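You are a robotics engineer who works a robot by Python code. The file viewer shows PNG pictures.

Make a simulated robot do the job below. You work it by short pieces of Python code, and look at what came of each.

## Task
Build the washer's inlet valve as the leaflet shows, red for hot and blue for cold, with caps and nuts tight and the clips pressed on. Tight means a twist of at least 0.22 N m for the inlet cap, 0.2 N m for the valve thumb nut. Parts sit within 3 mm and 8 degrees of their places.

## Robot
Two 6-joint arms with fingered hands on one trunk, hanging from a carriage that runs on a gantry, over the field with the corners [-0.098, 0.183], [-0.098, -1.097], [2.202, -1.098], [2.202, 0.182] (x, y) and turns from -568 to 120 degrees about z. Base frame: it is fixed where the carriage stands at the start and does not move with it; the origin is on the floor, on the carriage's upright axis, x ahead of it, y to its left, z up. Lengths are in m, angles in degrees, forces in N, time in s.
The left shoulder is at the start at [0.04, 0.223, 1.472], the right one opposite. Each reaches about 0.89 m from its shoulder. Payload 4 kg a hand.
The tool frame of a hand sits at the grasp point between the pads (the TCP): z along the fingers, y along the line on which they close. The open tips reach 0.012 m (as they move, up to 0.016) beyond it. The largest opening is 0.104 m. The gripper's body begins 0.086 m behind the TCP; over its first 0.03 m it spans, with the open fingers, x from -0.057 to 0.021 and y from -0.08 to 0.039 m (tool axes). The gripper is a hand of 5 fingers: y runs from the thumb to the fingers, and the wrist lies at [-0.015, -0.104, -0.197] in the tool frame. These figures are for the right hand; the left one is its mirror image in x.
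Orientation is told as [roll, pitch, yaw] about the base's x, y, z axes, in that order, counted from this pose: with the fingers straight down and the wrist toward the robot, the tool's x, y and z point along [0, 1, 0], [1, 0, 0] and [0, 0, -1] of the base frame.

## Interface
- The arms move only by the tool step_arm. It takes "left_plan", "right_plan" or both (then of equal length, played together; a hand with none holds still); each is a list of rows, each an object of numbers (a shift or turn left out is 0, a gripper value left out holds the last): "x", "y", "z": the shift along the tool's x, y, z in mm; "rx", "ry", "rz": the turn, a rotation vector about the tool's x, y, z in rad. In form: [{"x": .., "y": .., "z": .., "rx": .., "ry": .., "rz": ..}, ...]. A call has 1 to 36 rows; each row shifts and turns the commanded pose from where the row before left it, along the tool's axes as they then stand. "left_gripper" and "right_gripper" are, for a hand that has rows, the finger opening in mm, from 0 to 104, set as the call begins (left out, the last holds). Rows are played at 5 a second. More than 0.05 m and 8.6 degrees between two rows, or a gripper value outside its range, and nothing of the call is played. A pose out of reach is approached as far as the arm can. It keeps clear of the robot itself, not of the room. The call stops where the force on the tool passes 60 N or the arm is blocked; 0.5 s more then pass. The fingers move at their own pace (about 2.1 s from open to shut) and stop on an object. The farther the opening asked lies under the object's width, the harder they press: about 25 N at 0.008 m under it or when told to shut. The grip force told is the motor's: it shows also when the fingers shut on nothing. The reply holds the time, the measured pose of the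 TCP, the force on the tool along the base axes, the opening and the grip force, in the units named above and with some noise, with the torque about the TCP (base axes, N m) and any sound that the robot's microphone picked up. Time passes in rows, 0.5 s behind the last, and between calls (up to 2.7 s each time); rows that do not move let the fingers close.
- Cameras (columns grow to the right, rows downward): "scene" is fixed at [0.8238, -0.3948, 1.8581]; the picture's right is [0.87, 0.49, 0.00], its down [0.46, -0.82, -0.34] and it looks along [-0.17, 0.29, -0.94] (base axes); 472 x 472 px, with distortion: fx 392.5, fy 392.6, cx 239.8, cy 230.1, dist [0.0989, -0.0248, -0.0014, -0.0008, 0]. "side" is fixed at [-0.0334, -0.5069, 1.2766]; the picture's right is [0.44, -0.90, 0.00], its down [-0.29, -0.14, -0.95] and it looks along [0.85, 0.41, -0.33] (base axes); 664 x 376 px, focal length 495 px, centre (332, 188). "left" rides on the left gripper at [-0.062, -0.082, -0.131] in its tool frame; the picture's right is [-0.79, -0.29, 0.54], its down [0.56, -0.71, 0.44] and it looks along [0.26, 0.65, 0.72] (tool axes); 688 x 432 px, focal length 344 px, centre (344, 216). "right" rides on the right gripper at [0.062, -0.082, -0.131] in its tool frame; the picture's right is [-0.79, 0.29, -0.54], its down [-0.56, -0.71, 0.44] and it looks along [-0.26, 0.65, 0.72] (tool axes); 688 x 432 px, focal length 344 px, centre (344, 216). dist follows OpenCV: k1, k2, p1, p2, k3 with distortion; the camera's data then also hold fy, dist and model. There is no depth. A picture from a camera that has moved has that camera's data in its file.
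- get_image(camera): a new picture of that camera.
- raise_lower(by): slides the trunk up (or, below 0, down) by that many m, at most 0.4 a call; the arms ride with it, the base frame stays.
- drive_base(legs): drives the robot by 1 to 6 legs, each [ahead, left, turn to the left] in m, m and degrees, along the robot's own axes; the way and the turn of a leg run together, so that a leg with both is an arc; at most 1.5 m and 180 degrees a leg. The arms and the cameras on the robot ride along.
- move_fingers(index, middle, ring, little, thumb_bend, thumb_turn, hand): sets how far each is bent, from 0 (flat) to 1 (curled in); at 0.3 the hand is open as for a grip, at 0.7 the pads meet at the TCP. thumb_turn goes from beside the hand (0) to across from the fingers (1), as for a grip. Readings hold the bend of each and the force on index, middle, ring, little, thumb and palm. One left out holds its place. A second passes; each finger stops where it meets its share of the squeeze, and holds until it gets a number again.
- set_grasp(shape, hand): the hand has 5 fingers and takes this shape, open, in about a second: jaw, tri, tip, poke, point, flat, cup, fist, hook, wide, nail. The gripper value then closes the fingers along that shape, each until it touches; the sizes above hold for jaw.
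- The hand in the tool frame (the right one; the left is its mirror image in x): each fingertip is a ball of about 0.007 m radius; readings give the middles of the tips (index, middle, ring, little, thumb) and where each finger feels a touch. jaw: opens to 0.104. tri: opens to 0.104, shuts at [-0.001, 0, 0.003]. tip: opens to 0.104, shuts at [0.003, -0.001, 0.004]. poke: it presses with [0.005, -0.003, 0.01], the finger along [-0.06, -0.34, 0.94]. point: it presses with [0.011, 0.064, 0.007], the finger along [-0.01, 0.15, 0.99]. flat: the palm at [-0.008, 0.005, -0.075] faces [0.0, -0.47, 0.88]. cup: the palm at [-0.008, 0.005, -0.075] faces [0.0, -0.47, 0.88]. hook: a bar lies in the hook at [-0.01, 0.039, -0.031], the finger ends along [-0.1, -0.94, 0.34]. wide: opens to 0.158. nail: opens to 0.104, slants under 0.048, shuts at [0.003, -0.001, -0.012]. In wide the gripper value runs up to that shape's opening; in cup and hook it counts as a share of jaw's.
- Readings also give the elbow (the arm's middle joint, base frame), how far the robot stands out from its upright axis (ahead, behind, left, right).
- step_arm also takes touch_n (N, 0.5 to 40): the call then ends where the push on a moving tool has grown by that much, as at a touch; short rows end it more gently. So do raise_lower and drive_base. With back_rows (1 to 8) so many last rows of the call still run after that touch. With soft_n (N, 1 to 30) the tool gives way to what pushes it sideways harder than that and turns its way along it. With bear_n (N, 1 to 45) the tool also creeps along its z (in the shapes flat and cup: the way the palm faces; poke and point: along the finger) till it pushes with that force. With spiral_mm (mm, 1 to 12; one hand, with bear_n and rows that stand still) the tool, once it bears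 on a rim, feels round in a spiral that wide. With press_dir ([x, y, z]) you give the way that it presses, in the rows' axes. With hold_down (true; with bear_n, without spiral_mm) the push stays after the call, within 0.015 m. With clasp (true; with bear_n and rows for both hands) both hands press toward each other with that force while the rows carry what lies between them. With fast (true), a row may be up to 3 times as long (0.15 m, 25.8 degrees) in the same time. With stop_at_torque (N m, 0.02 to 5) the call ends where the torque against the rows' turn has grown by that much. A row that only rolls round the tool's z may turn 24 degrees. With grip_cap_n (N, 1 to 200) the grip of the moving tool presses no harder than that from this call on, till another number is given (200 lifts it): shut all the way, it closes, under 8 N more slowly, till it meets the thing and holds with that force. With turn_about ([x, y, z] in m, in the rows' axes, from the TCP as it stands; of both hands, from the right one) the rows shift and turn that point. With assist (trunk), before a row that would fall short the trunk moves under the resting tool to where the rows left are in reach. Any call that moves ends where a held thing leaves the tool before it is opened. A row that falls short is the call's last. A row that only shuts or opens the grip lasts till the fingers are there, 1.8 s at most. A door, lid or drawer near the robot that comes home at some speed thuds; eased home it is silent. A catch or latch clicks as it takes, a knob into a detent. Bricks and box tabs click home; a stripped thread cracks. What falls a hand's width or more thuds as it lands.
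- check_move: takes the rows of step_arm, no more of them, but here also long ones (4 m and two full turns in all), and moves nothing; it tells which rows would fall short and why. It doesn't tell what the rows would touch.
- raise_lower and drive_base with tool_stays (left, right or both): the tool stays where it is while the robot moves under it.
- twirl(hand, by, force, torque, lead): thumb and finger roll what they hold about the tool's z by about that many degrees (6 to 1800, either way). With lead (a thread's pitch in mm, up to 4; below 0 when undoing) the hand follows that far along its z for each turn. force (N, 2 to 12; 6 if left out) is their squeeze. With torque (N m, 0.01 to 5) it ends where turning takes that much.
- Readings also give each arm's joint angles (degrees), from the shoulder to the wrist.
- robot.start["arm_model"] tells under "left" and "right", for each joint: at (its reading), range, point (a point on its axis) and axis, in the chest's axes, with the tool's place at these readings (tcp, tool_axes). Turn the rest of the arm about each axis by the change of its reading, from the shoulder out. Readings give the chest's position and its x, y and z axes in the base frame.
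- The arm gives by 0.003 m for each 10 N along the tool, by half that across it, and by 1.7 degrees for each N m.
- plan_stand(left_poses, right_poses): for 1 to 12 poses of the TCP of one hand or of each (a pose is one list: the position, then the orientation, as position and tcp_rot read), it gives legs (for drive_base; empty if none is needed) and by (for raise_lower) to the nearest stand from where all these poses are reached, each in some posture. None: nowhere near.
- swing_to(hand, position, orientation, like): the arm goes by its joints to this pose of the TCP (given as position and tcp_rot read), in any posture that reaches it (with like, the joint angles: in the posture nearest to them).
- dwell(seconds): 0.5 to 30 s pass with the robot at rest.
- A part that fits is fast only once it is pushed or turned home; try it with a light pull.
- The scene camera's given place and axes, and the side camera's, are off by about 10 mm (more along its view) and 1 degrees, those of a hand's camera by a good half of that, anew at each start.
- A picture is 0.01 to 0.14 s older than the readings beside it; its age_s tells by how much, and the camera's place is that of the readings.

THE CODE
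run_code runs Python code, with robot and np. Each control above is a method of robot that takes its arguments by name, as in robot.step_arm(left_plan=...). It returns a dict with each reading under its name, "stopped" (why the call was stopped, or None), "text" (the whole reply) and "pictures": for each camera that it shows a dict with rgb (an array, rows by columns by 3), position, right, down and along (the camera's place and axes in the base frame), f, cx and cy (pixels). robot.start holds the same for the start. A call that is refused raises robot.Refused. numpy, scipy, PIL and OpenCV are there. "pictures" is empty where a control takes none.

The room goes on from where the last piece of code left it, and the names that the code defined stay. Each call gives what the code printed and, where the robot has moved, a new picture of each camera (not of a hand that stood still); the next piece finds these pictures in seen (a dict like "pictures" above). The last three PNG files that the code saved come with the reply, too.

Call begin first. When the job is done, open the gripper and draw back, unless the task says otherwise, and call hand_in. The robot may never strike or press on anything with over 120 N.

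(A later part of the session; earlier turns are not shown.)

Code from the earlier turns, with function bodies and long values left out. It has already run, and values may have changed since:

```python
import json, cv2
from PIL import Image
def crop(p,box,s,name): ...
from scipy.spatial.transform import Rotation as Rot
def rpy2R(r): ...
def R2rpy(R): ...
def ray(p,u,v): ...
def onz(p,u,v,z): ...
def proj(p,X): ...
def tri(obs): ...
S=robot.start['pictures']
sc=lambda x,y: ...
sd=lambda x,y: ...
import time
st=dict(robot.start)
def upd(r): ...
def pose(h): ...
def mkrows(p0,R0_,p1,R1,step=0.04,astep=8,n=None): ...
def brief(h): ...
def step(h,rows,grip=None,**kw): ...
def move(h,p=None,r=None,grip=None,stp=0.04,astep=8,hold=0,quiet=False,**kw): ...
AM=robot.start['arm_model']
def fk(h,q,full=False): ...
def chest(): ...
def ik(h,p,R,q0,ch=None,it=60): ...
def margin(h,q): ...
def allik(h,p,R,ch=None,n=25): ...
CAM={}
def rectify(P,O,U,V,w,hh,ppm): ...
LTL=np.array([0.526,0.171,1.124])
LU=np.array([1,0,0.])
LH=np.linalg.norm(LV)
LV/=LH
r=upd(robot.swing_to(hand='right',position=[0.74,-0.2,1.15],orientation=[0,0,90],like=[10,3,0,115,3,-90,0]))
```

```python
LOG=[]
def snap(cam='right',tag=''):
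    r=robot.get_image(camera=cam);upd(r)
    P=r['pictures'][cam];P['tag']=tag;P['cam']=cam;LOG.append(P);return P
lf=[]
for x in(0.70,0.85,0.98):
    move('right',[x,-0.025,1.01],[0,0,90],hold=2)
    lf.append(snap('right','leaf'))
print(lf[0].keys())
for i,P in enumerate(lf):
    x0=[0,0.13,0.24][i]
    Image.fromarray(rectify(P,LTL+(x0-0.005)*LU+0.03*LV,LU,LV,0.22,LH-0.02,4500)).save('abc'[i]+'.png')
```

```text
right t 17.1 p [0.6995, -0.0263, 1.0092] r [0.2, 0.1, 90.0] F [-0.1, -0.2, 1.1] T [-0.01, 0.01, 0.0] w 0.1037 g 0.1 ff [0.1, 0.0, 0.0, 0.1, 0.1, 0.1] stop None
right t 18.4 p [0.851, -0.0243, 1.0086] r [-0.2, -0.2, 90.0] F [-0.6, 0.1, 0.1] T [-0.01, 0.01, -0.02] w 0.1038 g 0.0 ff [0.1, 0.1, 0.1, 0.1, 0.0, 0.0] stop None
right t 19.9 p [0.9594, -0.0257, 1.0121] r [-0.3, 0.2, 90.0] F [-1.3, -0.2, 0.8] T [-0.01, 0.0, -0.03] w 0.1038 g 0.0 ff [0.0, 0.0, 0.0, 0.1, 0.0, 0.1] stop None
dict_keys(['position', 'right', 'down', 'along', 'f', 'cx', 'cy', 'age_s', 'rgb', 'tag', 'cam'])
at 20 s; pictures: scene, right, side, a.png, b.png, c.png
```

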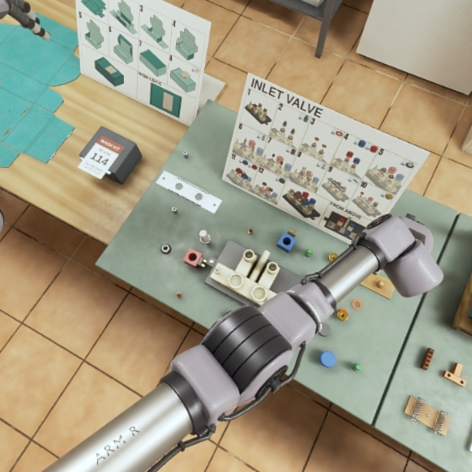

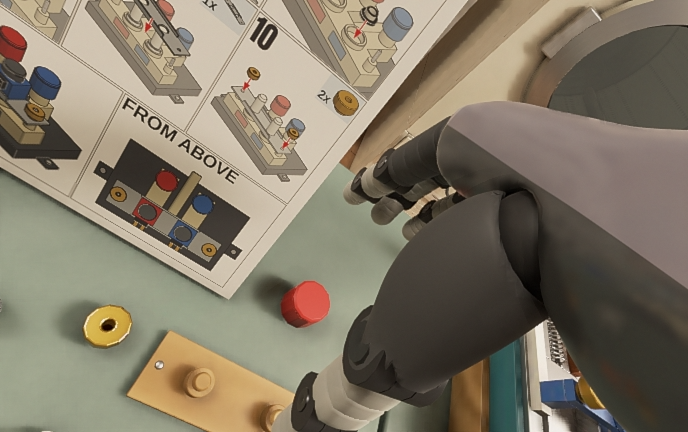

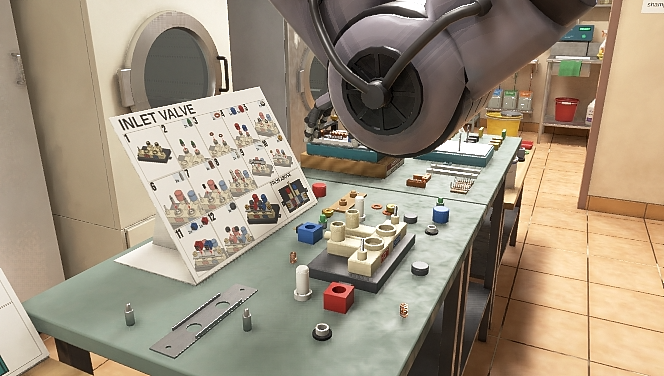

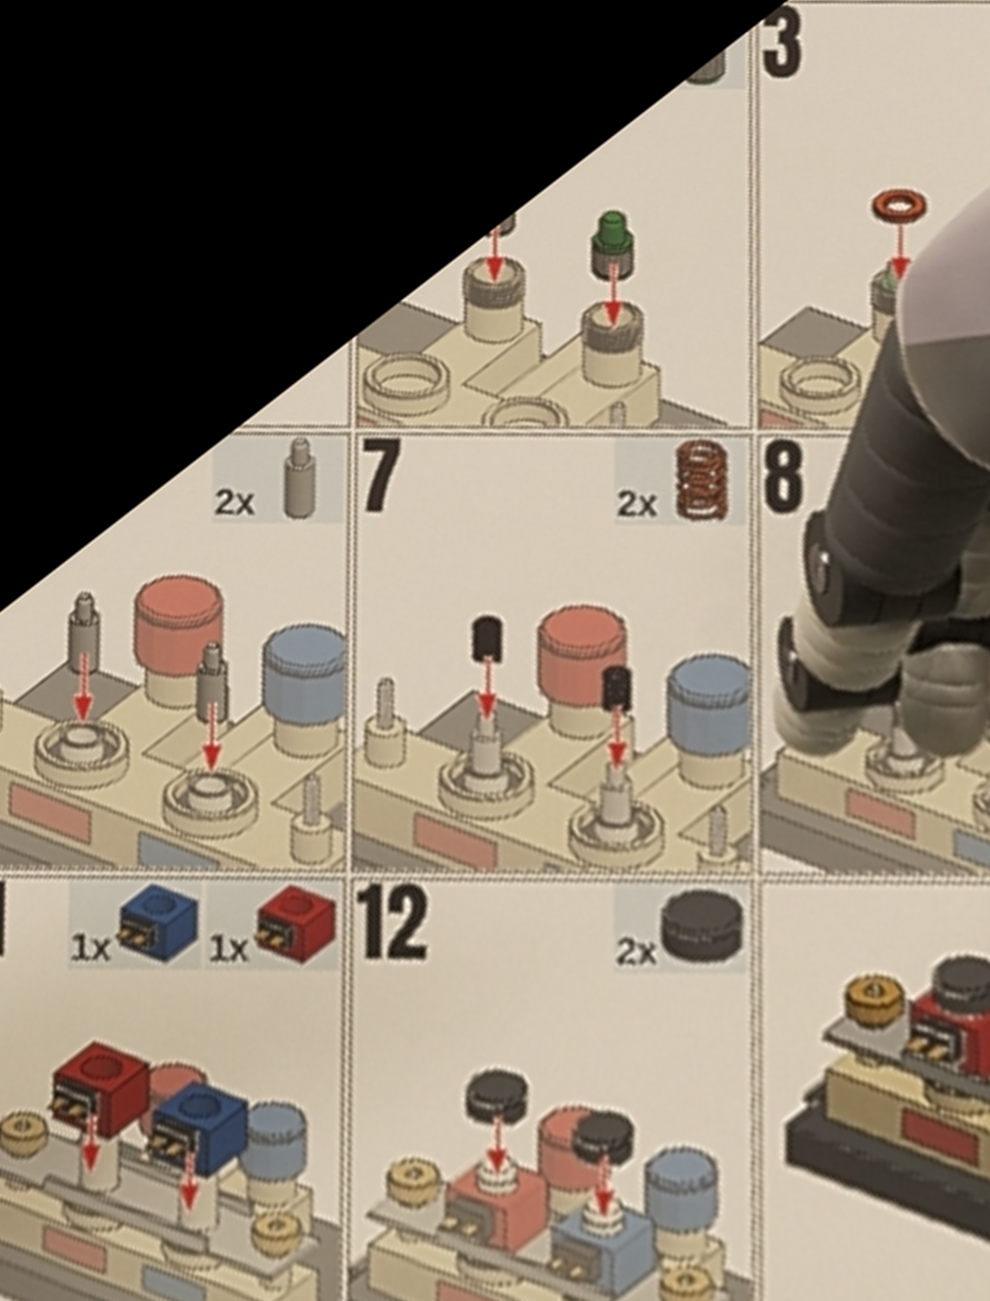

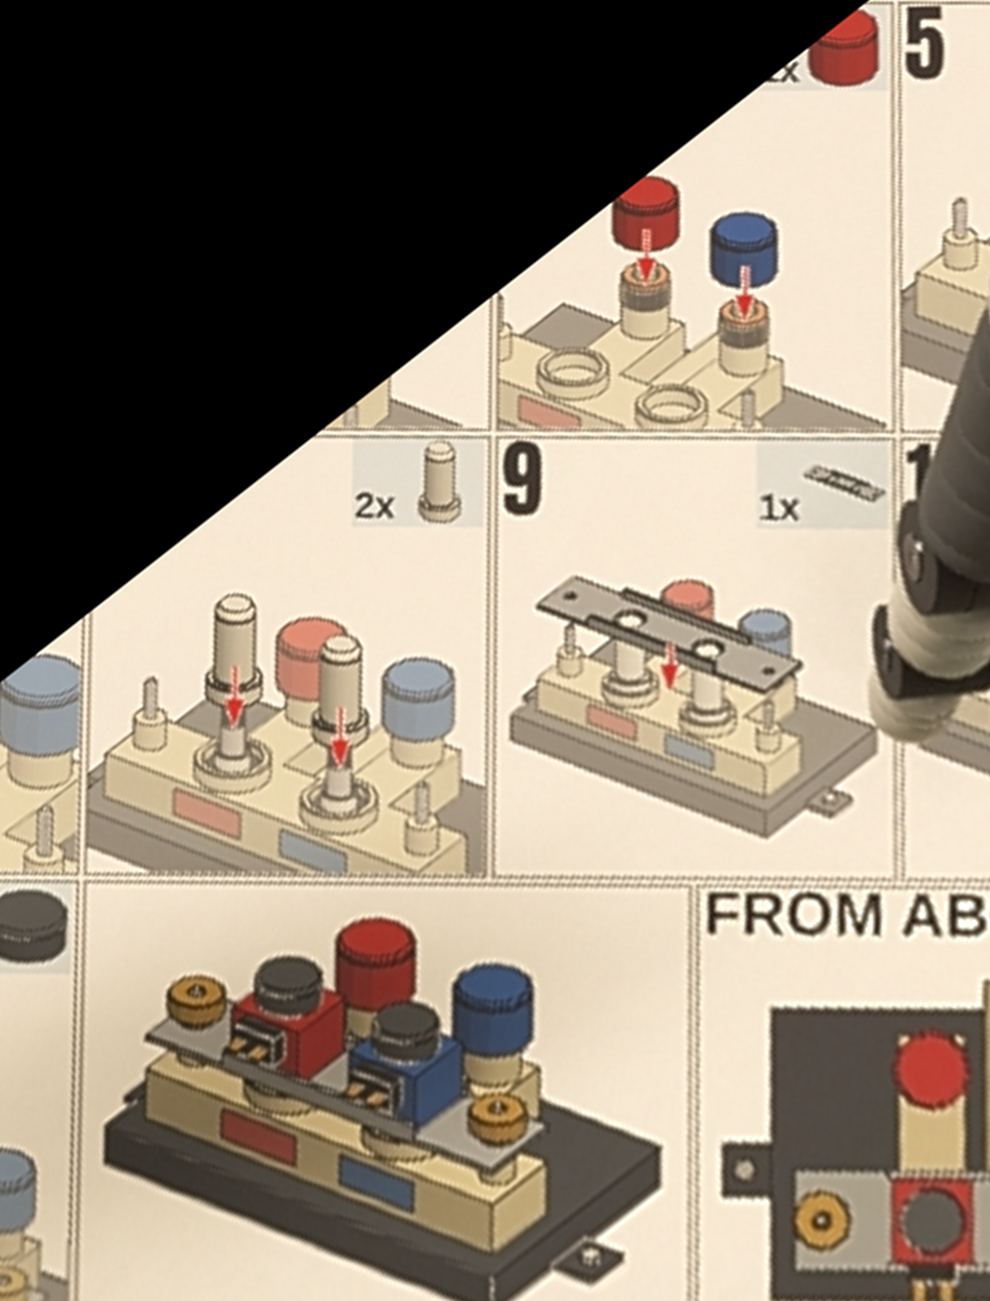

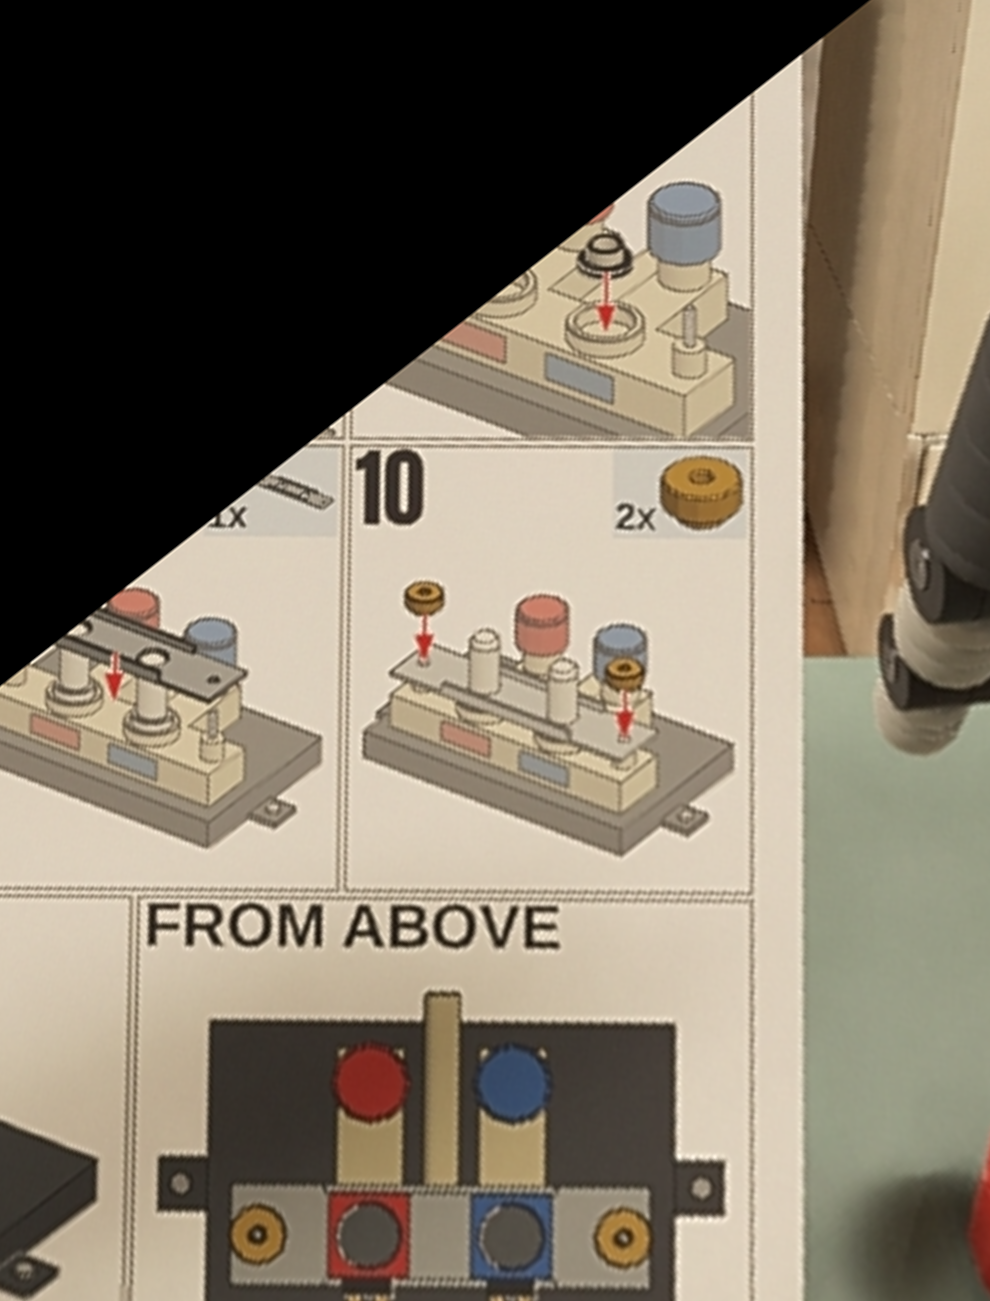

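```python
rough={'plA':(181,372,.87),'plB':(138,598,.87),'plate':(196,527,.85),'tubeA':(256,700,.885),'diaA':(102,753,.858),'coilR':(210,788,.875),'sprA':(155,940,.86),'sprB':(440,686,.86),'clipA':(362,1026,.86),'coilB':(587,724,.875),'strA':(676,768,.865),'nutA':(774,790,.86),'tubeB':(755,888,.885),'capR':(1001,764,.875),'wshA':(867,978,.85),'nutB':(810,1018,.86),'clipB':(737,1078,.86),'diaB':(633,1131,.858),'capB':(752,1196,.875),'strB':(868,1228,.865),'inL':(436,778,.92),'inR':(532,829,.92),'seatL':(382,882,.90),'seatR':(477,935,.90)}
RP={k:onz(*sc(x,y),z) for k,(x,y,z) in rough.items()}
for k,v in RP.items():print(k,v)
Cz=Rot.from_euler('z',90,degrees=True).as_matrix()
for cx,cy,cz in[(0.5,-0.66,1.40),(0.5,-0.66,1.33),(0.47,-0.68,1.33),(0.5,-0.72,1.3),(0.53,-0.68,1.3)]:
    out=[]
    for k in['plA','plB','diaA','capR','strB','wshA','clipA','inL','seatR']:
        q,e=ik('right',RP[k],rpy2R([0,0,90]),[0,3,0,100,3,-62,0],(np.array([cx,cy,cz]),Cz))
        out.append((k,round(e*1000),round(margin('right',q)),round(q[3]),round(q[5])))
    print(cx,cy,cz,out)
```

```text
plA [0.399  0.0394 0.87  ]
plB [ 0.4662 -0.1229  0.87  ]
plate [ 0.4651 -0.0517  0.85  ]
tubeA [ 0.5775 -0.1499  0.885 ]
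diaA [ 0.5013 -0.2251  0.858 ]
coilR [ 0.5804 -0.2136  0.875 ]
sprA [ 0.5993 -0.3127  0.86  ]
sprB [ 0.6739 -0.0741  0.86  ]
clipA [ 0.7405 -0.2947  0.86  ]
coilB [ 0.7731 -0.0544  0.875 ]
strA [ 0.8372 -0.0493  0.865 ]
nutA [ 0.8993 -0.0296  0.86  ]
tubeB [ 0.9138 -0.1023  0.885 ]
capR [1.0164 0.0523 0.875 ]
wshA [ 1.0022 -0.1093  0.85  ]
nutB [ 0.9799 -0.1523  0.86  ]
clipB [ 0.9562 -0.2076  0.86  ]
diaB [ 0.915  -0.2669  0.858 ]
capB [ 0.9899 -0.2669  0.875 ]
strB [ 1.0574 -0.2476  0.865 ]
inL [ 0.7101 -0.1475  0.92  ]
inR [ 0.777  -0.1469  0.92  ]
seatL [ 0.711  -0.2171  0.9   ]
seatR [ 0.7778 -0.217   0.9   ]
0.5 -0.66 1.4 [('plA', 343, 0, 2, -25), ('plB', 176, 0, 67, -47), ('diaA', 222, 0, 91, -45), ('capR', 66, 0, 2, -32), ('strB', 0, 54, 86, -38), ('wshA', 0, 50, 62, -48), ('clipA', 0, 16, 114, -57), ('inL', 0, 12, 100, -68), ('seatR', 0, 25, 110, -66)]
0.5 -0.66 1.33 [('plA', 193, 0, 2, -31), ('plB', 249, 0, 83, -58), ('diaA', 341, 0, 106, -55), ('capR', 40, 2, 4, -39), ('strB', 0, 45, 98, -36), ('wshA', 0, 55, 77, -58), ('clipA', 0, 14, 126, -70), ('inL', 0, 10, 109, -81), ('seatR', 0, 24, 120, -80)]
0.47 -0.68 1.33 [('plA', 162, 0, 2, -29), ('plB', 181, 0, 79, -59), ('diaA', 244, 0, 103, -58), ('capR', 72, 3, 5, -41), ('strB', 0, 53, 90, -41), ('wshA', 0, 55, 66, -56), ('clipA', 0, 21, 123, -71), ('inL', 0, 17, 106, -81), ('seatR', 0, 27, 117, -78)]
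0.5 -0.72 1.3 [('plA', 306, 0, 2, -27), ('plB', 194, 0, 71, -61), ('diaA', 278, 0, 98, -62), ('capR', 82, 3, 5, -42), ('strB', 0, 51, 93, -51), ('wshA', 0, 51, 64, -60), ('clipA', 0, 15, 121, -78), ('inL', 0, 12, 99, -82), ('seatR', 0, 25, 113, -84)]
0.53 -0.68 1.3 [('plA', 250, 0, 2, -32), ('plB', 292, 0, 80, -62), ('diaA', 444, 0, 106, -56), ('capR', 35, 4, 6, -41), ('strB', 0, 40, 104, -43), ('wshA', 0, 51, 81, -63), ('clipA', 0, 4, 127, -76), ('inL', 0, 5, 106, -83), ('seatR', 0, 17, 120, -85)]
at 20 s; pictures: none, as the robot has not moved
```

```python
move('right',[0.76,-0.22,1.12],[0,0,90])
r=upd(robot.drive_base(legs=[[0.04,-0.02,0.4]]))
r=upd(robot.raise_lower(by=-0.06))
print(st['robot x, y, heading'],st['chest position']);brief('right');brief('left')
def snap(cam='right',tag=''):
    r=robot.get_image(camera=cam);upd(r)
    P=r['pictures'][cam];P['tag']=tag;P['cam']=cam
    if cam in('left','right'): P['tp'],P['tR']=pose(cam)
    LOG.append(P);return P
for i in range(5):
    P=snap();print(P['tp'],st['right_tcp_rot'],P['position'],P['along'],P['tR'].T@(P['position']-P['tp']))
print(robot.get_image(camera='right')['text'])
```

```text
right t 23.0 p [0.7585, -0.2199, 1.1208] r [0.0, -0.3, 89.8] F [0.3, -0.4, -0.1] T [0.01, -0.05, -0.01] w 0.1038 g 0.1 ff [0.0, 0.0, 0.0, 0.0, 0.1, 0.1] stop None
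[0.4706, -0.662, 89.9] [0.4711, -0.6574, 1.4131]
right t 25.4 p [0.777, -0.1766, 1.0608] r [0.0, -0.3, 90.2] F [-0.2, -0.8, -0.6] T [0.0, -0.02, 0.0] w 0.1038 g 0.1 ff [0.0, 0.1, 0.1, 0.0, 0.0, 0.0] stop None
left t 25.4 p [0.2529, -0.0979, 1.241] r [0.0, 0.0, 90.2] F [0.5, -0.3, 0.1] T [0.03, 0.0, 0.0] w 0.1038 g 0.2 ff [0.0, 0.1, 0.0, 0.1, 0.0, 0.0] stop None
[ 0.777  -0.1766  1.0608] [0.0, -0.3, 90.2] [ 0.715  -0.2591  1.1898] [ 0.2543  0.6512 -0.715 ] [ 0.0623 -0.0816 -0.1294]
[ 0.777  -0.1766  1.0608] [0.0, -0.3, 90.2] [ 0.715  -0.2591  1.1898] [ 0.2543  0.6512 -0.715 ] [ 0.0623 -0.0816 -0.1294]
[ 0.777  -0.1766  1.0608] [0.0, -0.3, 90.2] [ 0.715  -0.2591  1.1898] [ 0.2543  0.6512 -0.715 ] [ 0.0623 -0.0816 -0.1294]
[ 0.777  -0.1766  1.0608] [0.0, -0.3, 90.2] [ 0.715  -0.2591  1.1898] [ 0.2543  0.6512 -0.715 ] [ 0.0623 -0.0816 -0.1294]
[ 0.777  -0.1766  1.0608] [0.0, -0.3, 90.2] [ 0.715  -0.2591  1.1898] [ 0.2543  0.6512 -0.715 ] [ 0.0623 -0.0816 -0.1294]
taken
at 25 s; pictures: scene, right, left, side
```

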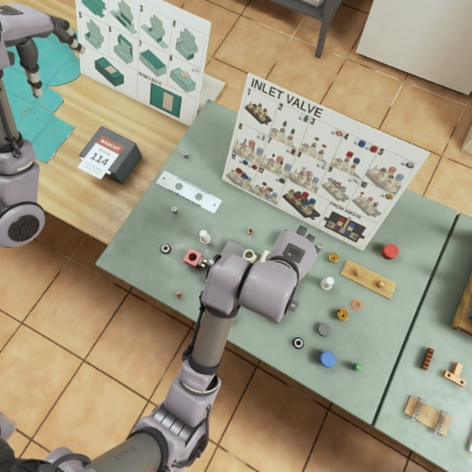

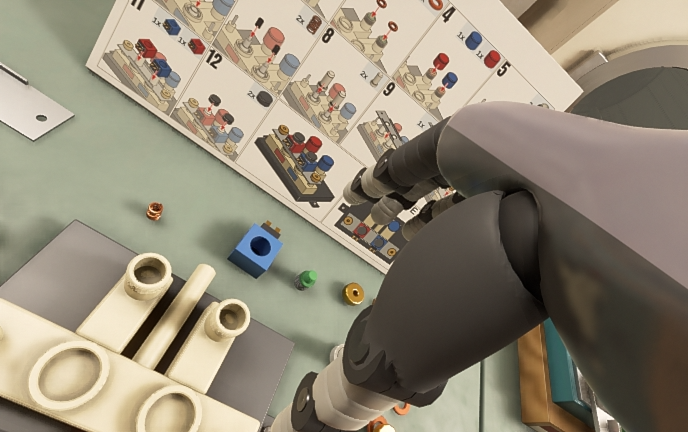

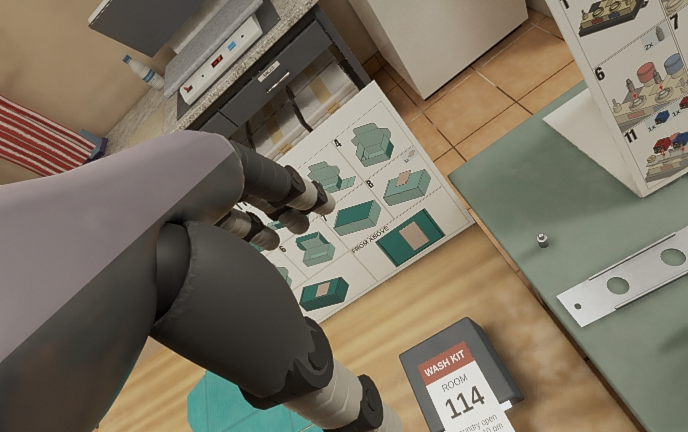

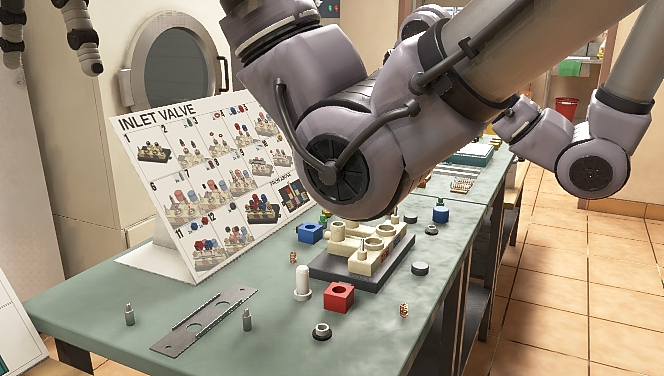

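```python
def feasible(h,p,r,q0=None):
    R=rpy2R(r) if np.ndim(r)==1 else r
    q,e=ik(h,p,R,st[h+'_joint angles'] if q0 is None else q0)
    return e<1e-3 and margin(h,q)>3,q
cal=[([0.78,-0.25,1.02],[0,0,90]),([0.84,-0.27,1.03],[0,0,90]),([0.80,-0.27,1.04],[0,0,65]),([0.86,-0.28,1.04],[0,0,50]),([0.86,-0.22,1.02],[0,0,80]),([0.82,-0.2,1.02],[0,0,110]),([0.86,-0.2,1.04],[0,0,125]),([0.84,-0.2,1.02],[-20,0,90]),([0.80,-0.22,1.02],[20,0,90]),([0.80,-0.25,1.03],[0,20,90]),([0.82,-0.15,1.03],[0,-20,90]),([0.86,-0.2,1.08],[-15,15,100]),([0.78,-0.2,1.1],[15,-15,70]),([0.74,-0.22,1.02],[0,0,90]),([0.82,-0.3,1.1],[0,0,90])]
for p,r in cal:
    ok,q=feasible('right',p,r)
    print(p,r,ok,q.round())
```

```text
[0.78, -0.25, 1.02] [0, 0, 90] True [ -9.  14.   0. 131.  10. -84.   9.]
[0.84, -0.27, 1.03] [0, 0, 90] True [-21.  43.   0. 133.  23. -69.  30.]
[0.8, -0.27, 1.04] [0, 0, 65] True [ -8.   6.   0. 133. -11. -92.  24.]
[0.86, -0.28, 1.04] [0, 0, 50] True [-11.  19.   0. 132.  -8. -94.  46.]
[0.86, -0.22, 1.02] [0, 0, 80] True [ -8.  31.   0. 123.  16. -77.  26.]
[0.82, -0.2, 1.02] [0, 0, 110] True [ -2.  33.   0. 120.  38. -76.  -3.]
[0.86, -0.2, 1.04] [0, 0, 125] True [ -2.  49.   0. 115.  61. -69. -16.]
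[0.84, -0.2, 1.02] [-20, 0, 90] True [  0.   8.   0. 118.  -9. -81.  -6.]
[0.8, -0.22, 1.02] [20, 0, 90] True [-11.  40.   0. 123.  43. -63.  28.]
[0.8, -0.25, 1.03] [0, 20, 90] True [   6.   17.    0.  122.   17. -109.    9.]
[0.82, -0.15, 1.03] [0, -20, 90] True [ -6.  21.   0. 118.  11. -54.  12.]
[0.86, -0.2, 1.08] [-15, 15, 100] True [  14.   20.    0.  118.   13. -107.  -11.]
[0.78, -0.2, 1.1] [15, -15, 70] True [ -7.  14.   0. 135.   3. -75.  33.]
[0.74, -0.22, 1.02] [0, 0, 90] True [ -2.  -0.   0. 126.  -0. -87.  -0.]
[0.82, -0.3, 1.1] [0, 0, 90] False [-23.  55.   0. 144.  27. -76.  44.]
at 25 s; pictures: none, as the robot has not moved
```

```python
CAL=[]
for p,r in cal[:-1]:
    res=move('right',p,r,hold=3,quiet=True)
    P=snap('right','cal');CAL.append(P)
    Rc=np.array([P['right'],P['down'],P['along']]).T
    print(P['tp']-p,np.array(st['right_tcp_rot'])-r,P['tR'].T@(P['position']-P['tp']),np.degrees(Rot.from_matrix(CAM['right'][1].T@P['tR'].T@Rc).as_rotvec()).round(2),res['stopped'])
def sheet(ims,cols,name,s=1):
    ims=[cv2.resize(i,None,fx=s,fy=s,interpolation=cv2.INTER_CUBIC if s>1 else cv2.INTER_AREA) if s!=1 else i for i in ims]
    H=max(i.shape[0] for i in ims);W=max(i.shape[1] for i in ims)
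    rows=(len(ims)+cols-1)//cols
    out=np.zeros((H*rows,W*cols,3),np.uint8)
    for k,i in enumerate(ims): out[k//cols*H:k//cols*H+i.shape[0],k%cols*W:k%cols*W+i.shape[1]]=i
    Image.fromarray(out).save(name)
sheet([P['rgb'][:,:460] for P in CAL[:9]],3,'a.png')
```

```text
[ 0.0009 -0.0014 -0.0021] [ 0.  -0.3  0.2] [ 0.0612 -0.0804 -0.1305] [ 0.1   0.02 -0.17] None
[-0.0006  0.0005  0.0018] [-0.2  0.1 -0.3] [ 0.0611 -0.0819 -0.1299] [ 0.13 -0.02 -0.04] None
[ 0.0007  0.0002 -0.0013] [0.2 0.3 0. ] [ 0.0619 -0.0829 -0.1315] [ 0.22  0.1  -0.13] None
[-0.0013  0.0003  0.0001] [-0.1  0.1 -0.1] [ 0.062  -0.082  -0.1305] [ 0.11  0.05 -0.06] None
[ 0.0008 -0.0005  0.0011] [ 0.  -0.2  0. ] [ 0.0615 -0.0827 -0.1306] [ 0.09  0.07 -0.11] None
[ 0.0008  0.0011 -0.0003] [-0.1  0.1  0.3] [ 0.0622 -0.082  -0.1304] [-0.02 -0.01 -0.08] None
[-0.0004 -0.0018 -0.0005] [0. 0. 0.] [ 0.0613 -0.0809 -0.1303] [ 0.14  0.19 -0.15] None
[-0.002   0.0017  0.0002] [ 0.2  0.3 -0.2] [ 0.0605 -0.0838 -0.1284] [ 0.28  0.08 -0.05] None
[ 0.0025 -0.0013  0.0005] [-0.1 -0.3  0. ] [ 0.0611 -0.0813 -0.1308] [ 0.19  0.05 -0.02] None
[-0.0015  0.0003  0.0009] [ 0.2 -0.1  0. ] [ 0.0612 -0.0821 -0.1309] [ 0.22 -0.   -0.13] None
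[-0.0008  0.0007 -0.0015] [-0.5  0.2  0.3] [ 0.0608 -0.0822 -0.1291] [ 0.17 -0.05 -0.02] None
[-0.0001  0.0002  0.0007] [ 0.2 -0.1  0.2] [ 0.0612 -0.0827 -0.1302] [ 0.14  0.11 -0.1 ] None
[ 0.0004 -0.0023 -0.0005] [ 0.   0.  -0.3] [ 0.0607 -0.0809 -0.1301] [ 0.14  0.13 -0.13] None
[ 0.002   0.0024 -0.0009] [ 0.  -0.1  0.3] [ 0.0631 -0.0825 -0.131 ] [-0.08  0.23 -0.11] None
at 47 s; pictures: scene, right, side, a.png
```

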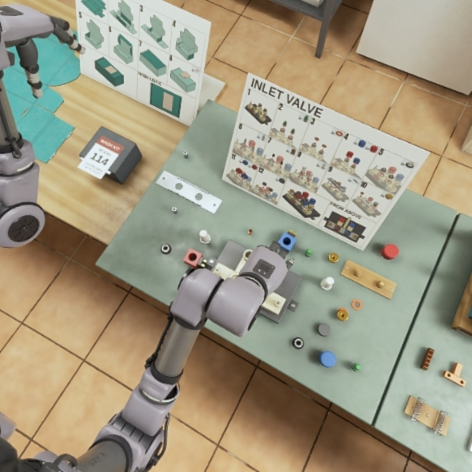

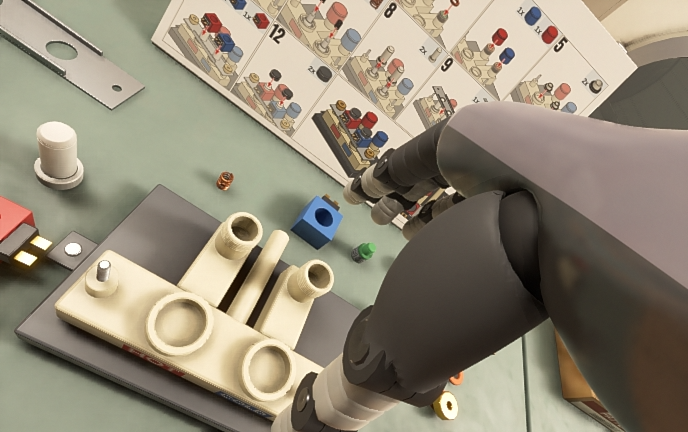

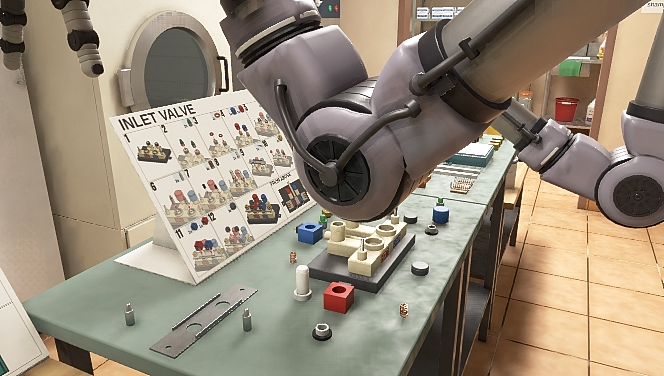

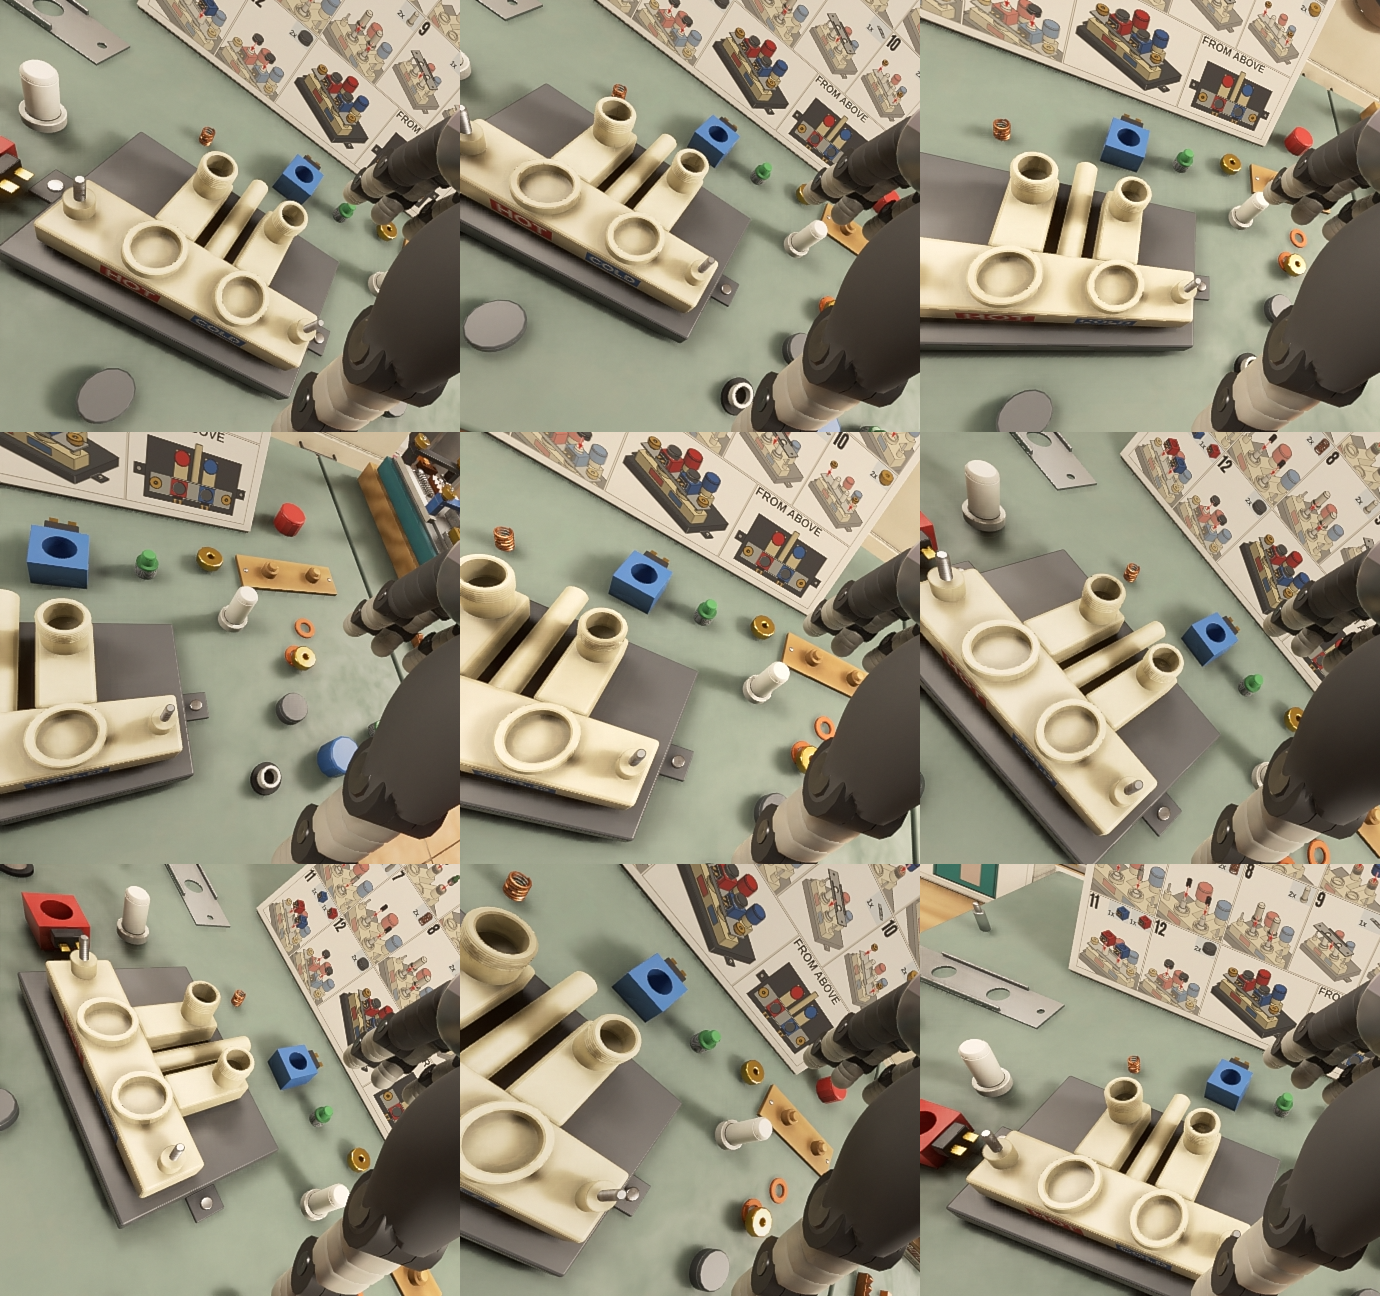

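```python
from scipy.optimize import least_squares
def handmask(cam):
    m=np.full((432,688),255,np.uint8)
    poly=np.array([(335,200),(360,160),(435,110),(470,92),(688,115),(688,432),(262,432),(295,370),(340,330),(400,240),(365,228)])
    if cam=='left': poly=np.array([(340,215),(320,170),(240,130),(200,120),(0,170),(0,432),(415,432),(385,370),(330,325),(285,250)])
    cv2.fillPoly(m,[poly],0);return m
PPM=1600
def leafrect(P):
    g=dict(P);g['rgb']=cv2.cvtColor(P['rgb'],cv2.COLOR_RGB2GRAY)
    a=rectify(g,LTL,LU,LV,0.435,LH,PPM)
    g['rgb']=handmask(P['cam'])
    m=rectify(g,LTL,LU,LV,0.435,LH,PPM)>250
    return a,m
def tracks(PS,refs,half=22,srch=28,thr=0.8):
    RS=[leafrect(P) for P in PS];obs=[];pts=[]
    taken=np.zeros_like(RS[0][0])
    for ri in refs:
        a,m=RS[ri]
        mm=cv2.erode(m.astype(np.uint8),np.ones((2*half+3,)*2,np.uint8),borderValue=0);mm[taken>0]=0
        cs=cv2.goodFeaturesToTrack(cv2.GaussianBlur(a,(0,0),1.5),80,0.05,28,mask=mm)
        if cs is None: continue
        for c in cs[:,0].astype(int):
            x,y=c;T=cv2.GaussianBlur(a,(0,0),1.0)[y-half:y+half+1,x-half:x+half+1];ob=[]
            for j,(b,mb) in enumerate(RS):
                x0,y0=max(0,x-half-srch),max(0,y-half-srch)
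                W=cv2.GaussianBlur(b,(0,0),1.0)[y0:y+half+srch+1,x0:x+half+srch+1]
                sc_=cv2.matchTemplate(W,T,cv2.TM_CCOEFF_NORMED);_,mx,_,(u,v)=cv2.minMaxLoc(sc_)
                if mx<thr or u in(0,sc_.shape[1]-1) or v in(0,sc_.shape[0]-1):continue
                if not mb[y0+v:y0+v+2*half+1,x0+u:x0+u+2*half+1].all():continue
                du=0.5*(sc_[v,u-1]-sc_[v,u+1])/(sc_[v,u-1]-2*mx+sc_[v,u+1]);dv=0.5*(sc_[v-1,u]-sc_[v+1,u])/(sc_[v-1,u]-2*mx+sc_[v+1,u])
                X=LTL+(x0+u+du+half)/PPM*LU+(y0+v+dv+half)/PPM*LV
                ob.append((j,*proj(PS[j],X)))
            if len(ob)>=3:
                cv2.circle(taken,(int(x),int(y)),20,255,-1)
                obs+=[(len(pts),*o) for o in ob];pts.append(LTL+x/PPM*LU+y/PPM*LV)
    return np.array(obs),np.array(pts)
PS=CAL+lf
obs,pts=tracks(PS,[15,14,13,2,5])
print(len(pts),len(obs),np.bincount(obs[:,1].astype(int)))
def camR(P): return np.array([P['right'],P['down'],P['along']]).T
def orth(R):
    u,s,vt=np.linalg.svd(R);return u@vt
def ba(PS,obs,pts,mode='cam',fitf=False,free=None):
    n=len(PS);pi=obs[:,0].astype(int);ci=obs[:,1].astype(int)
    if mode=='cam': C0=np.array([P['position'] for P in PS]);Rs=np.array([orth(camR(P)) for P in PS])
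    else:
        C0=np.array([P['tp']+P['tR']@CAM[P['cam']][0] if 'tp' in P else P['position'] for P in PS]);Rs=np.array([orth(P['tR']@CAM[P['cam']][1] if 'tp' in P else camR(P)) for P in PS])
    def f(x):
        X=x[9:9+pts.size].reshape(-1,3)
        C=C0+Rs@x[:3];R=Rs@Rot.from_rotvec(x[3:6]).as_matrix();ex=[]
        if free:
            d=x[9+pts.size:].reshape(n,6);C=C+d[:,:3];R=Rot.from_rotvec(d[:,3:]).as_matrix()@R
            ex=np.r_[(d[:,:3]/free[0]).ravel(),(d[:,3:]/free[1]).ravel()]*0.25
        Y=np.einsum('nij,ni->nj',R[ci],X[pi]-C[ci]);ff=343.7+x[6]
        uv=np.stack([344+x[7]+ff*Y[:,0]/Y[:,2],216+x[8]+ff*Y[:,1]/Y[:,2]],1)
        return np.r_[(uv-obs[:,2:]).ravel(),x[6:9]*(0.01 if fitf else 100),ex]
    x0=np.r_[np.zeros(9),pts.ravel(),np.zeros(6*n if free else 0)]
    s=least_squares(f,x0,loss='soft_l1',f_scale=0.5,x_scale='jac',max_nfev=40)
    r=s.fun[:2*len(obs)].reshape(-1,2)
    print(mode,'dt mm',s.x[:3]*1000,'dr deg',np.degrees(s.x[3:6]),'f,c',s.x[6:9],'med',np.median(np.linalg.norm(r,axis=1)))
    return s,r
s1,r1=ba(PS,obs,pts,'cam');s2,r2=ba(PS,obs,pts,'tcp')
```

```text
155 1141 [ 78  59  52  16  53  80  62  46  92  26 135  44 144  90  47  88  29]
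cam dt mm [2.0316 5.0876 8.0715] dr deg [0.4847 0.1413 0.2727] f,c [-0.0002  0.0004  0.0003] med 0.4472732263131137
tcp dt mm [-2.0656  3.3     4.132 ] dr deg [0.4329 0.7466 0.0559] f,c [-0.0003 -0.0003 -0.0001] med 0.5467524685421358
at 47 s; pictures: none, as the robot has not moved
```

```python
t0=time.time()
for mode in('cam','tcp'):
    s,r=ba(PS,obs,pts,mode,free=(0.0007,np.radians(0.1)))
    d=s.x[9+pts.size:].reshape(-1,6)
    print(np.c_[d[:,:3]*1000,np.degrees(d[:,3:])].round(2))
    print(d[:14,:3].std(0)*1000,np.degrees(d[:14,3:].std(0)))
print(time.time()-t0)
```

```text
cam dt mm [-0.4358 -0.1753  2.843 ] dr deg [ 0.0227 -0.0015 -0.1171] f,c [-0.0001  0.      0.    ] med 0.1611581077526135
[[-0.76 -5.72 -0.22 -0.08 -0.03  0.09]
 [ 1.21 -5.03  1.21 -0.29 -0.24 -0.11]
 [-0.71 -4.21 -0.11 -0.14 -0.01  0.03]
 [ 1.69 -3.28 -0.25 -0.24 -0.29 -0.19]
 [ 1.07 -1.62 -0.85 -0.12 -0.28 -0.16]
 [ 0.89 -1.5  -0.39 -0.09 -0.07 -0.09]
 [ 3.39 -1.98  0.14 -0.1  -0.04 -0.24]
 [-0.74 -1.24 -0.42 -0.09 -0.07  0.15]
 [ 0.5  -2.94 -0.7  -0.24 -0.22 -0.08]
 [ 0.11 -1.8  -0.38 -0.11 -0.11  0.01]
 [ 0.17 -1.67 -1.07 -0.11 -0.14 -0.05]
 [ 0.93 -0.19  1.74  0.1  -0.26 -0.11]
 [-0.86 -3.33  1.55  0.01  0.05  0.11]
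 [-1.76 -2.61 -1.07 -0.1   0.    0.25]
 [-3.    6.4  -5.74  0.38  0.6   0.63]
 [ 1.    7.83 -6.31  0.38 -0.35 -0.1 ]
 [ 3.62  6.39 -1.56  0.48 -0.99 -0.97]]
[1.2665 1.4887 0.8848] [0.0963 0.1113 0.1353]
tcp dt mm [-0.3575 -0.0307  2.7505] dr deg [ 0.0171  0.022  -0.0653] f,c [-0.     -0.     -0.0001] med 0.09247990732285312
[[-0.76 -3.78 -0.06 -0.06 -0.05  0.13]
 [ 0.98 -5.01  0.44 -0.21 -0.17 -0.13]
 [-1.69 -5.22  1.39 -0.06 -0.08  0.15]
 [ 0.69 -3.53  0.04 -0.22 -0.24 -0.16]
 [ 1.   -2.41 -0.36 -0.13 -0.27 -0.11]
 [ 1.07 -1.4  -0.59 -0.14  0.02 -0.08]
 [ 3.42 -0.53  0.79  0.    0.04 -0.27]
 [-0.62 -2.07 -0.48 -0.14 -0.09  0.13]
 [ 1.   -2.03 -0.65 -0.11 -0.14 -0.15]
 [-0.24 -1.13  0.42 -0.02 -0.05  0.06]
 [ 0.42 -1.18 -1.98 -0.18 -0.08 -0.06]
 [ 0.89 -0.2   2.3   0.13 -0.28 -0.08]
 [-0.21 -2.29  1.05  0.01 -0.12  0.02]
 [-1.92 -3.11 -0.7  -0.04 -0.09  0.23]
 [-4.    6.53 -5.78  0.36  0.52  0.39]
 [ 1.22  6.96 -5.6   0.32 -0.16 -0.15]
 [ 3.62  7.05 -3.73  0.53 -0.72 -0.79]]
[1.2997 1.4898 1.0242] [0.0929 0.0934 0.1385]
35.48018670082092
at 47 s; pictures: none, as the robot has not moved
```

```python
def skew(v):
    v=np.asarray(v);Z=np.zeros(v.shape[:-1]);return np.stack([np.stack([Z,-v[...,2],v[...,1]],-1),np.stack([v[...,2],Z,-v[...,0]],-1),np.stack([-v[...,1],v[...,0],Z],-1)],-2)
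def ba2(PS,obs,pts,mode='cam',sp=0.0006,sr=0.1,spx=0.2,fitf=False,it=25,verbose=True,sg=(0.005,0.7)):
    n=len(PS);pi=obs[:,0].astype(int);ci=obs[:,1].astype(int);m=len(pts);N=len(obs)
    C0=[];Rs=[]
    for P in PS:
        a=(P['position'],orth(camR(P)))
        b=(P['tp']+P['tR']@CAM[P['cam']][0],orth(P['tR']@CAM[P['cam']][1])) if 'tp' in P else a
        w={'cam':0,'tcp':1,'avg':.5}[mode]
        C0.append(a[0]*(1-w)+b[0]*w);Rs.append(orth(a[1]*(1-w)+b[1]*w))
    C0=np.array(C0);Rs=np.array(Rs)
    gi=np.array([0 if P['cam']=='right' else 1 for P in PS])
    g=np.zeros((2,7));d=np.zeros((n,6));X=pts.copy()
    nv=14+6*n+3*m
    pri=np.r_[np.tile([1/sg[0]]*3+[1/np.radians(sg[1])]*3+[0.1 if fitf else 1e3],2),np.tile([1/sp]*3+[1/np.radians(sr)]*3,n),np.zeros(3*m)+1e-2]
    import scipy.sparse as ssp
    for k in range(it):
        C=C0+np.einsum('nij,nj->ni',Rs,g[gi,:3])+d[:,:3]
        R=Rot.from_rotvec(d[:,3:]).as_matrix()@Rs@Rot.from_rotvec(g[gi,3:6]).as_matrix()
        Rt=R[ci].transpose(0,2,1);D=X[pi]-C[ci];Y=np.einsum('nij,nj->ni',Rt,D);ff=343.7+g[gi[ci],6]
        xy=Y[:,:2]/Y[:,2:];r=np.array([344,216])+ff[:,None]*xy-obs[:,2:]
        A=np.zeros((N,2,3));A[:,0,0]=A[:,1,1]=1;A[:,:,2]=-xy;A*=(ff/Y[:,2])[:,None,None]
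        JX=A@Rt
        blk=np.concatenate([-JX@Rs[ci],A@skew(Y),xy[:,:,None],-JX,JX@skew(D),JX],2)
        cols=np.c_[gi[ci][:,None]*7+np.arange(7),14+6*ci[:,None]+np.arange(6),14+6*n+3*pi[:,None]+np.arange(3)]
        e=np.linalg.norm(r,axis=1);w=1/spx/np.sqrt(1+(e/(2.5*spx))**2*(k>3))
        J=ssp.csr_matrix(((blk*w[:,None,None]).ravel(),(np.repeat(np.arange(2*N),16),np.repeat(cols,2,0).ravel())),shape=(2*N,nv))
        x=np.r_[g.ravel(),d.ravel(),np.zeros(3*m)]
        H=(J.T@J).toarray()+np.diag(pri**2);b=J.T@(r*w[:,None]).ravel()+pri**2*x
        dx=-np.linalg.solve(H,b)
        g+=dx[:14].reshape(2,7);d+=dx[14:14+6*n].reshape(n,6);X+=dx[14+6*n:].reshape(m,3)
    sd_=np.sqrt(np.diag(np.linalg.inv(H))[:14]).reshape(2,7)
    if verbose:
        for j in sorted(set(gi)): print(mode,['R','L'][j],'dt',g[j,:3]*1000,'+-',sd_[j,:3]*1000,'dr',np.degrees(g[j,3:6]),'df',g[j,6].round(2),'med',np.median(e).round(3))
        print(' std',d[:,:3].std(0)*1000,np.degrees(d[:,3:].std(0)))
    return dict(g=g,d=d,X=X,C=C,R=R,e=e)
CAM['right']=(np.mean([P['tR'].T@(P['position']-P['tp']) for P in CAL],0),orth(np.mean([P['tR'].T@camR(P) for P in CAL],0)));print(CAM['right'])
for mode in('cam','tcp','avg'):
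    B=ba2(PS,obs,pts,mode)
    print(np.c_[B['d'][:,:3]*1000,np.degrees(B['d'][:,3:])].round(2))
B=ba2(PS,obs,pts,'avg',fitf=True)
```

```text
(array([ 0.0614, -0.082 , -0.1303]), array([[-0.7887, -0.5584, -0.2573],
       [ 0.2892, -0.7062,  0.6462],
       [-0.5426,  0.4353,  0.7185]]))
cam R dt [1.133  1.1742 5.4433] +- [0.6733 0.6661 0.8761] dr [0.2255 0.32   0.2524] df 0.0 med 0.056
 std [0.4157 0.5447 0.3515] [0.0364 0.0622 0.0399]
[[-0.43 -0.9   0.5   0.04  0.02 -0.02]
 [ 0.01 -0.07 -0.16 -0.03 -0.09  0.02]
 [-0.22  0.38 -0.36 -0.    0.14 -0.03]
 [ 0.31 -0.05 -0.16 -0.03 -0.07 -0.02]
 [-0.17  0.62 -0.26  0.04 -0.02  0.05]
 [-0.14  0.15  0.25  0.06  0.01  0.02]
 [ 0.49 -0.1   0.05 -0.07  0.07 -0.03]
 [-0.4   0.24  0.79  0.05  0.02  0.05]
 [-0.87 -0.15 -0.21 -0.   -0.05  0.1 ]
 [ 0.07  0.13 -0.35 -0.04  0.03 -0.02]
 [ 0.21 -0.8   0.75  0.04 -0.07  0.02]
 [ 0.47  0.18 -0.18 -0.01 -0.08 -0.06]
 [-0.34  0.05 -0.1   0.01  0.1   0.03]
 [ 0.25  0.66 -0.14  0.    0.01  0.01]
 [-0.27 -0.27 -0.01 -0.04 -0.04 -0.06]
 [ 0.93 -1.12 -0.07 -0.01  0.   -0.01]
 [ 0.1   1.05 -0.35  0.05 -0.01 -0.02]]
tcp R dt [0.9335 1.9616 5.7372] +- [0.6734 0.6662 0.8751] dr [0.2415 0.3171 0.2329] df 0.0 med 0.056
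 std [0.423  0.5401 0.2319] [0.0439 0.0509 0.0337]
[[-0.11  0.5   0.32  0.02  0.01  0.05]
 [-0.   -0.   -0.47 -0.09 -0.02 -0.01]
 [-0.74 -0.16  0.59  0.09  0.1   0.03]
 [ 0.28  0.11 -0.04  0.01 -0.04 -0.03]
 [-0.2   0.   -0.01  0.01 -0.03  0.04]
 [-0.5  -0.35 -0.16 -0.04  0.01  0.03]
 [-0.    0.66  0.09  0.04  0.03 -0.03]
 [-0.17 -0.69  0.22 -0.02  0.01 -0.01]
 [-0.41  0.29  0.13  0.07  0.01  0.03]
 [-0.13  0.36 -0.19  0.01  0.07  0.01]
 [ 0.54 -0.67 -0.02 -0.04  0.04  0.05]
 [ 0.52 -0.21 -0.02 -0.01 -0.12 -0.06]
 [ 0.62  0.68 -0.04  0.02  0.02 -0.02]
 [-0.3  -0.3  -0.06  0.03 -0.1  -0.01]
 [-0.35 -0.27 -0.01 -0.05 -0.04 -0.06]
 [ 0.86 -1.05 -0.02 -0.02 -0.   -0.01]
 [ 0.1   1.09 -0.31  0.05 -0.01 -0.02]]
avg R dt [1.0355 1.5684 5.5906] +- [0.6733 0.6661 0.8756] dr [0.2335 0.3185 0.2427] df 0.0 med 0.055
 std [0.3749 0.4518 0.2318] [0.0283 0.0501 0.0319]
[[-0.27 -0.2   0.41  0.03  0.02  0.01]
 [ 0.   -0.03 -0.31 -0.06 -0.06  0.01]
 [-0.48  0.11  0.11  0.04  0.12  0.  ]
 [ 0.29  0.03 -0.1  -0.01 -0.05 -0.02]
 [-0.18  0.31 -0.13  0.02 -0.02  0.04]
 [-0.32 -0.1   0.05  0.01  0.01  0.02]
 [ 0.24  0.28  0.07 -0.01  0.05 -0.03]
 [-0.29 -0.22  0.5   0.01  0.01  0.02]
 [-0.64  0.07 -0.04  0.03 -0.02  0.07]
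 [-0.03  0.24 -0.27 -0.02  0.05 -0.  ]
 [ 0.37 -0.74  0.36  0.   -0.02  0.03]
 [ 0.5  -0.02 -0.1  -0.01 -0.1  -0.06]
 [ 0.14  0.37 -0.07  0.01  0.06  0.01]
 [-0.03  0.18 -0.1   0.02 -0.04 -0.  ]
 [-0.31 -0.27 -0.01 -0.05 -0.04 -0.06]
 [ 0.89 -1.09 -0.04 -0.02  0.   -0.01]
 [ 0.1   1.07 -0.33  0.05 -0.01 -0.02]]
avg R dt [0.9573 1.5574 4.9843] +- [0.6798 0.6665 1.1186] dr [0.2484 0.3364 0.245 ] df 0.46 med 0.055
 std [0.3645 0.4481 0.2398] [0.0294 0.0501 0.0346]
at 47 s; pictures: none, as the robot has not moved
```

```python
B=ba2(PS,obs,pts,'avg',verbose=False)
G={'right':B['g'][0].copy(),'left':np.zeros(7)}
LP=B['X'].copy()
cen=LP.mean(0);u_,s_,vt=np.linalg.svd(LP-cen);print(cen,vt[2],np.std((LP-cen)@vt[2]))
def mkP(P,C,R):
    Q=dict(P);Q['raw']=P.get('raw',P);Q['position']=C;Q['right'],Q['down'],Q['along']=R.T;Q['f']=343.7;return Q
def fix(P):
    c=P['cam'];a=(P['position'],orth(camR(P)))
    b=(P['tp']+P['tR']@CAM[c][0],orth(P['tR']@CAM[c][1])) if 'tp' in P else a
    C=(a[0]+b[0])/2;R=orth(a[1]+b[1])
    return mkP(P,C+R@G[c][:3],R@Rot.from_rotvec(G[c][3:6]).as_matrix())
CF=[mkP(P,B['C'][i],B['R'][i]) for i,P in enumerate(PS)]
crop(CF[1],(0,70,300,350),4,'a.png');crop(CF[5],(0,100,320,420),4,'b.png')
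```

```text
[0.747  0.0566 0.9616] [ 0.0087  0.8658 -0.5004] 0.000315021085606248
at 47 s; pictures: a.png, b.png
```

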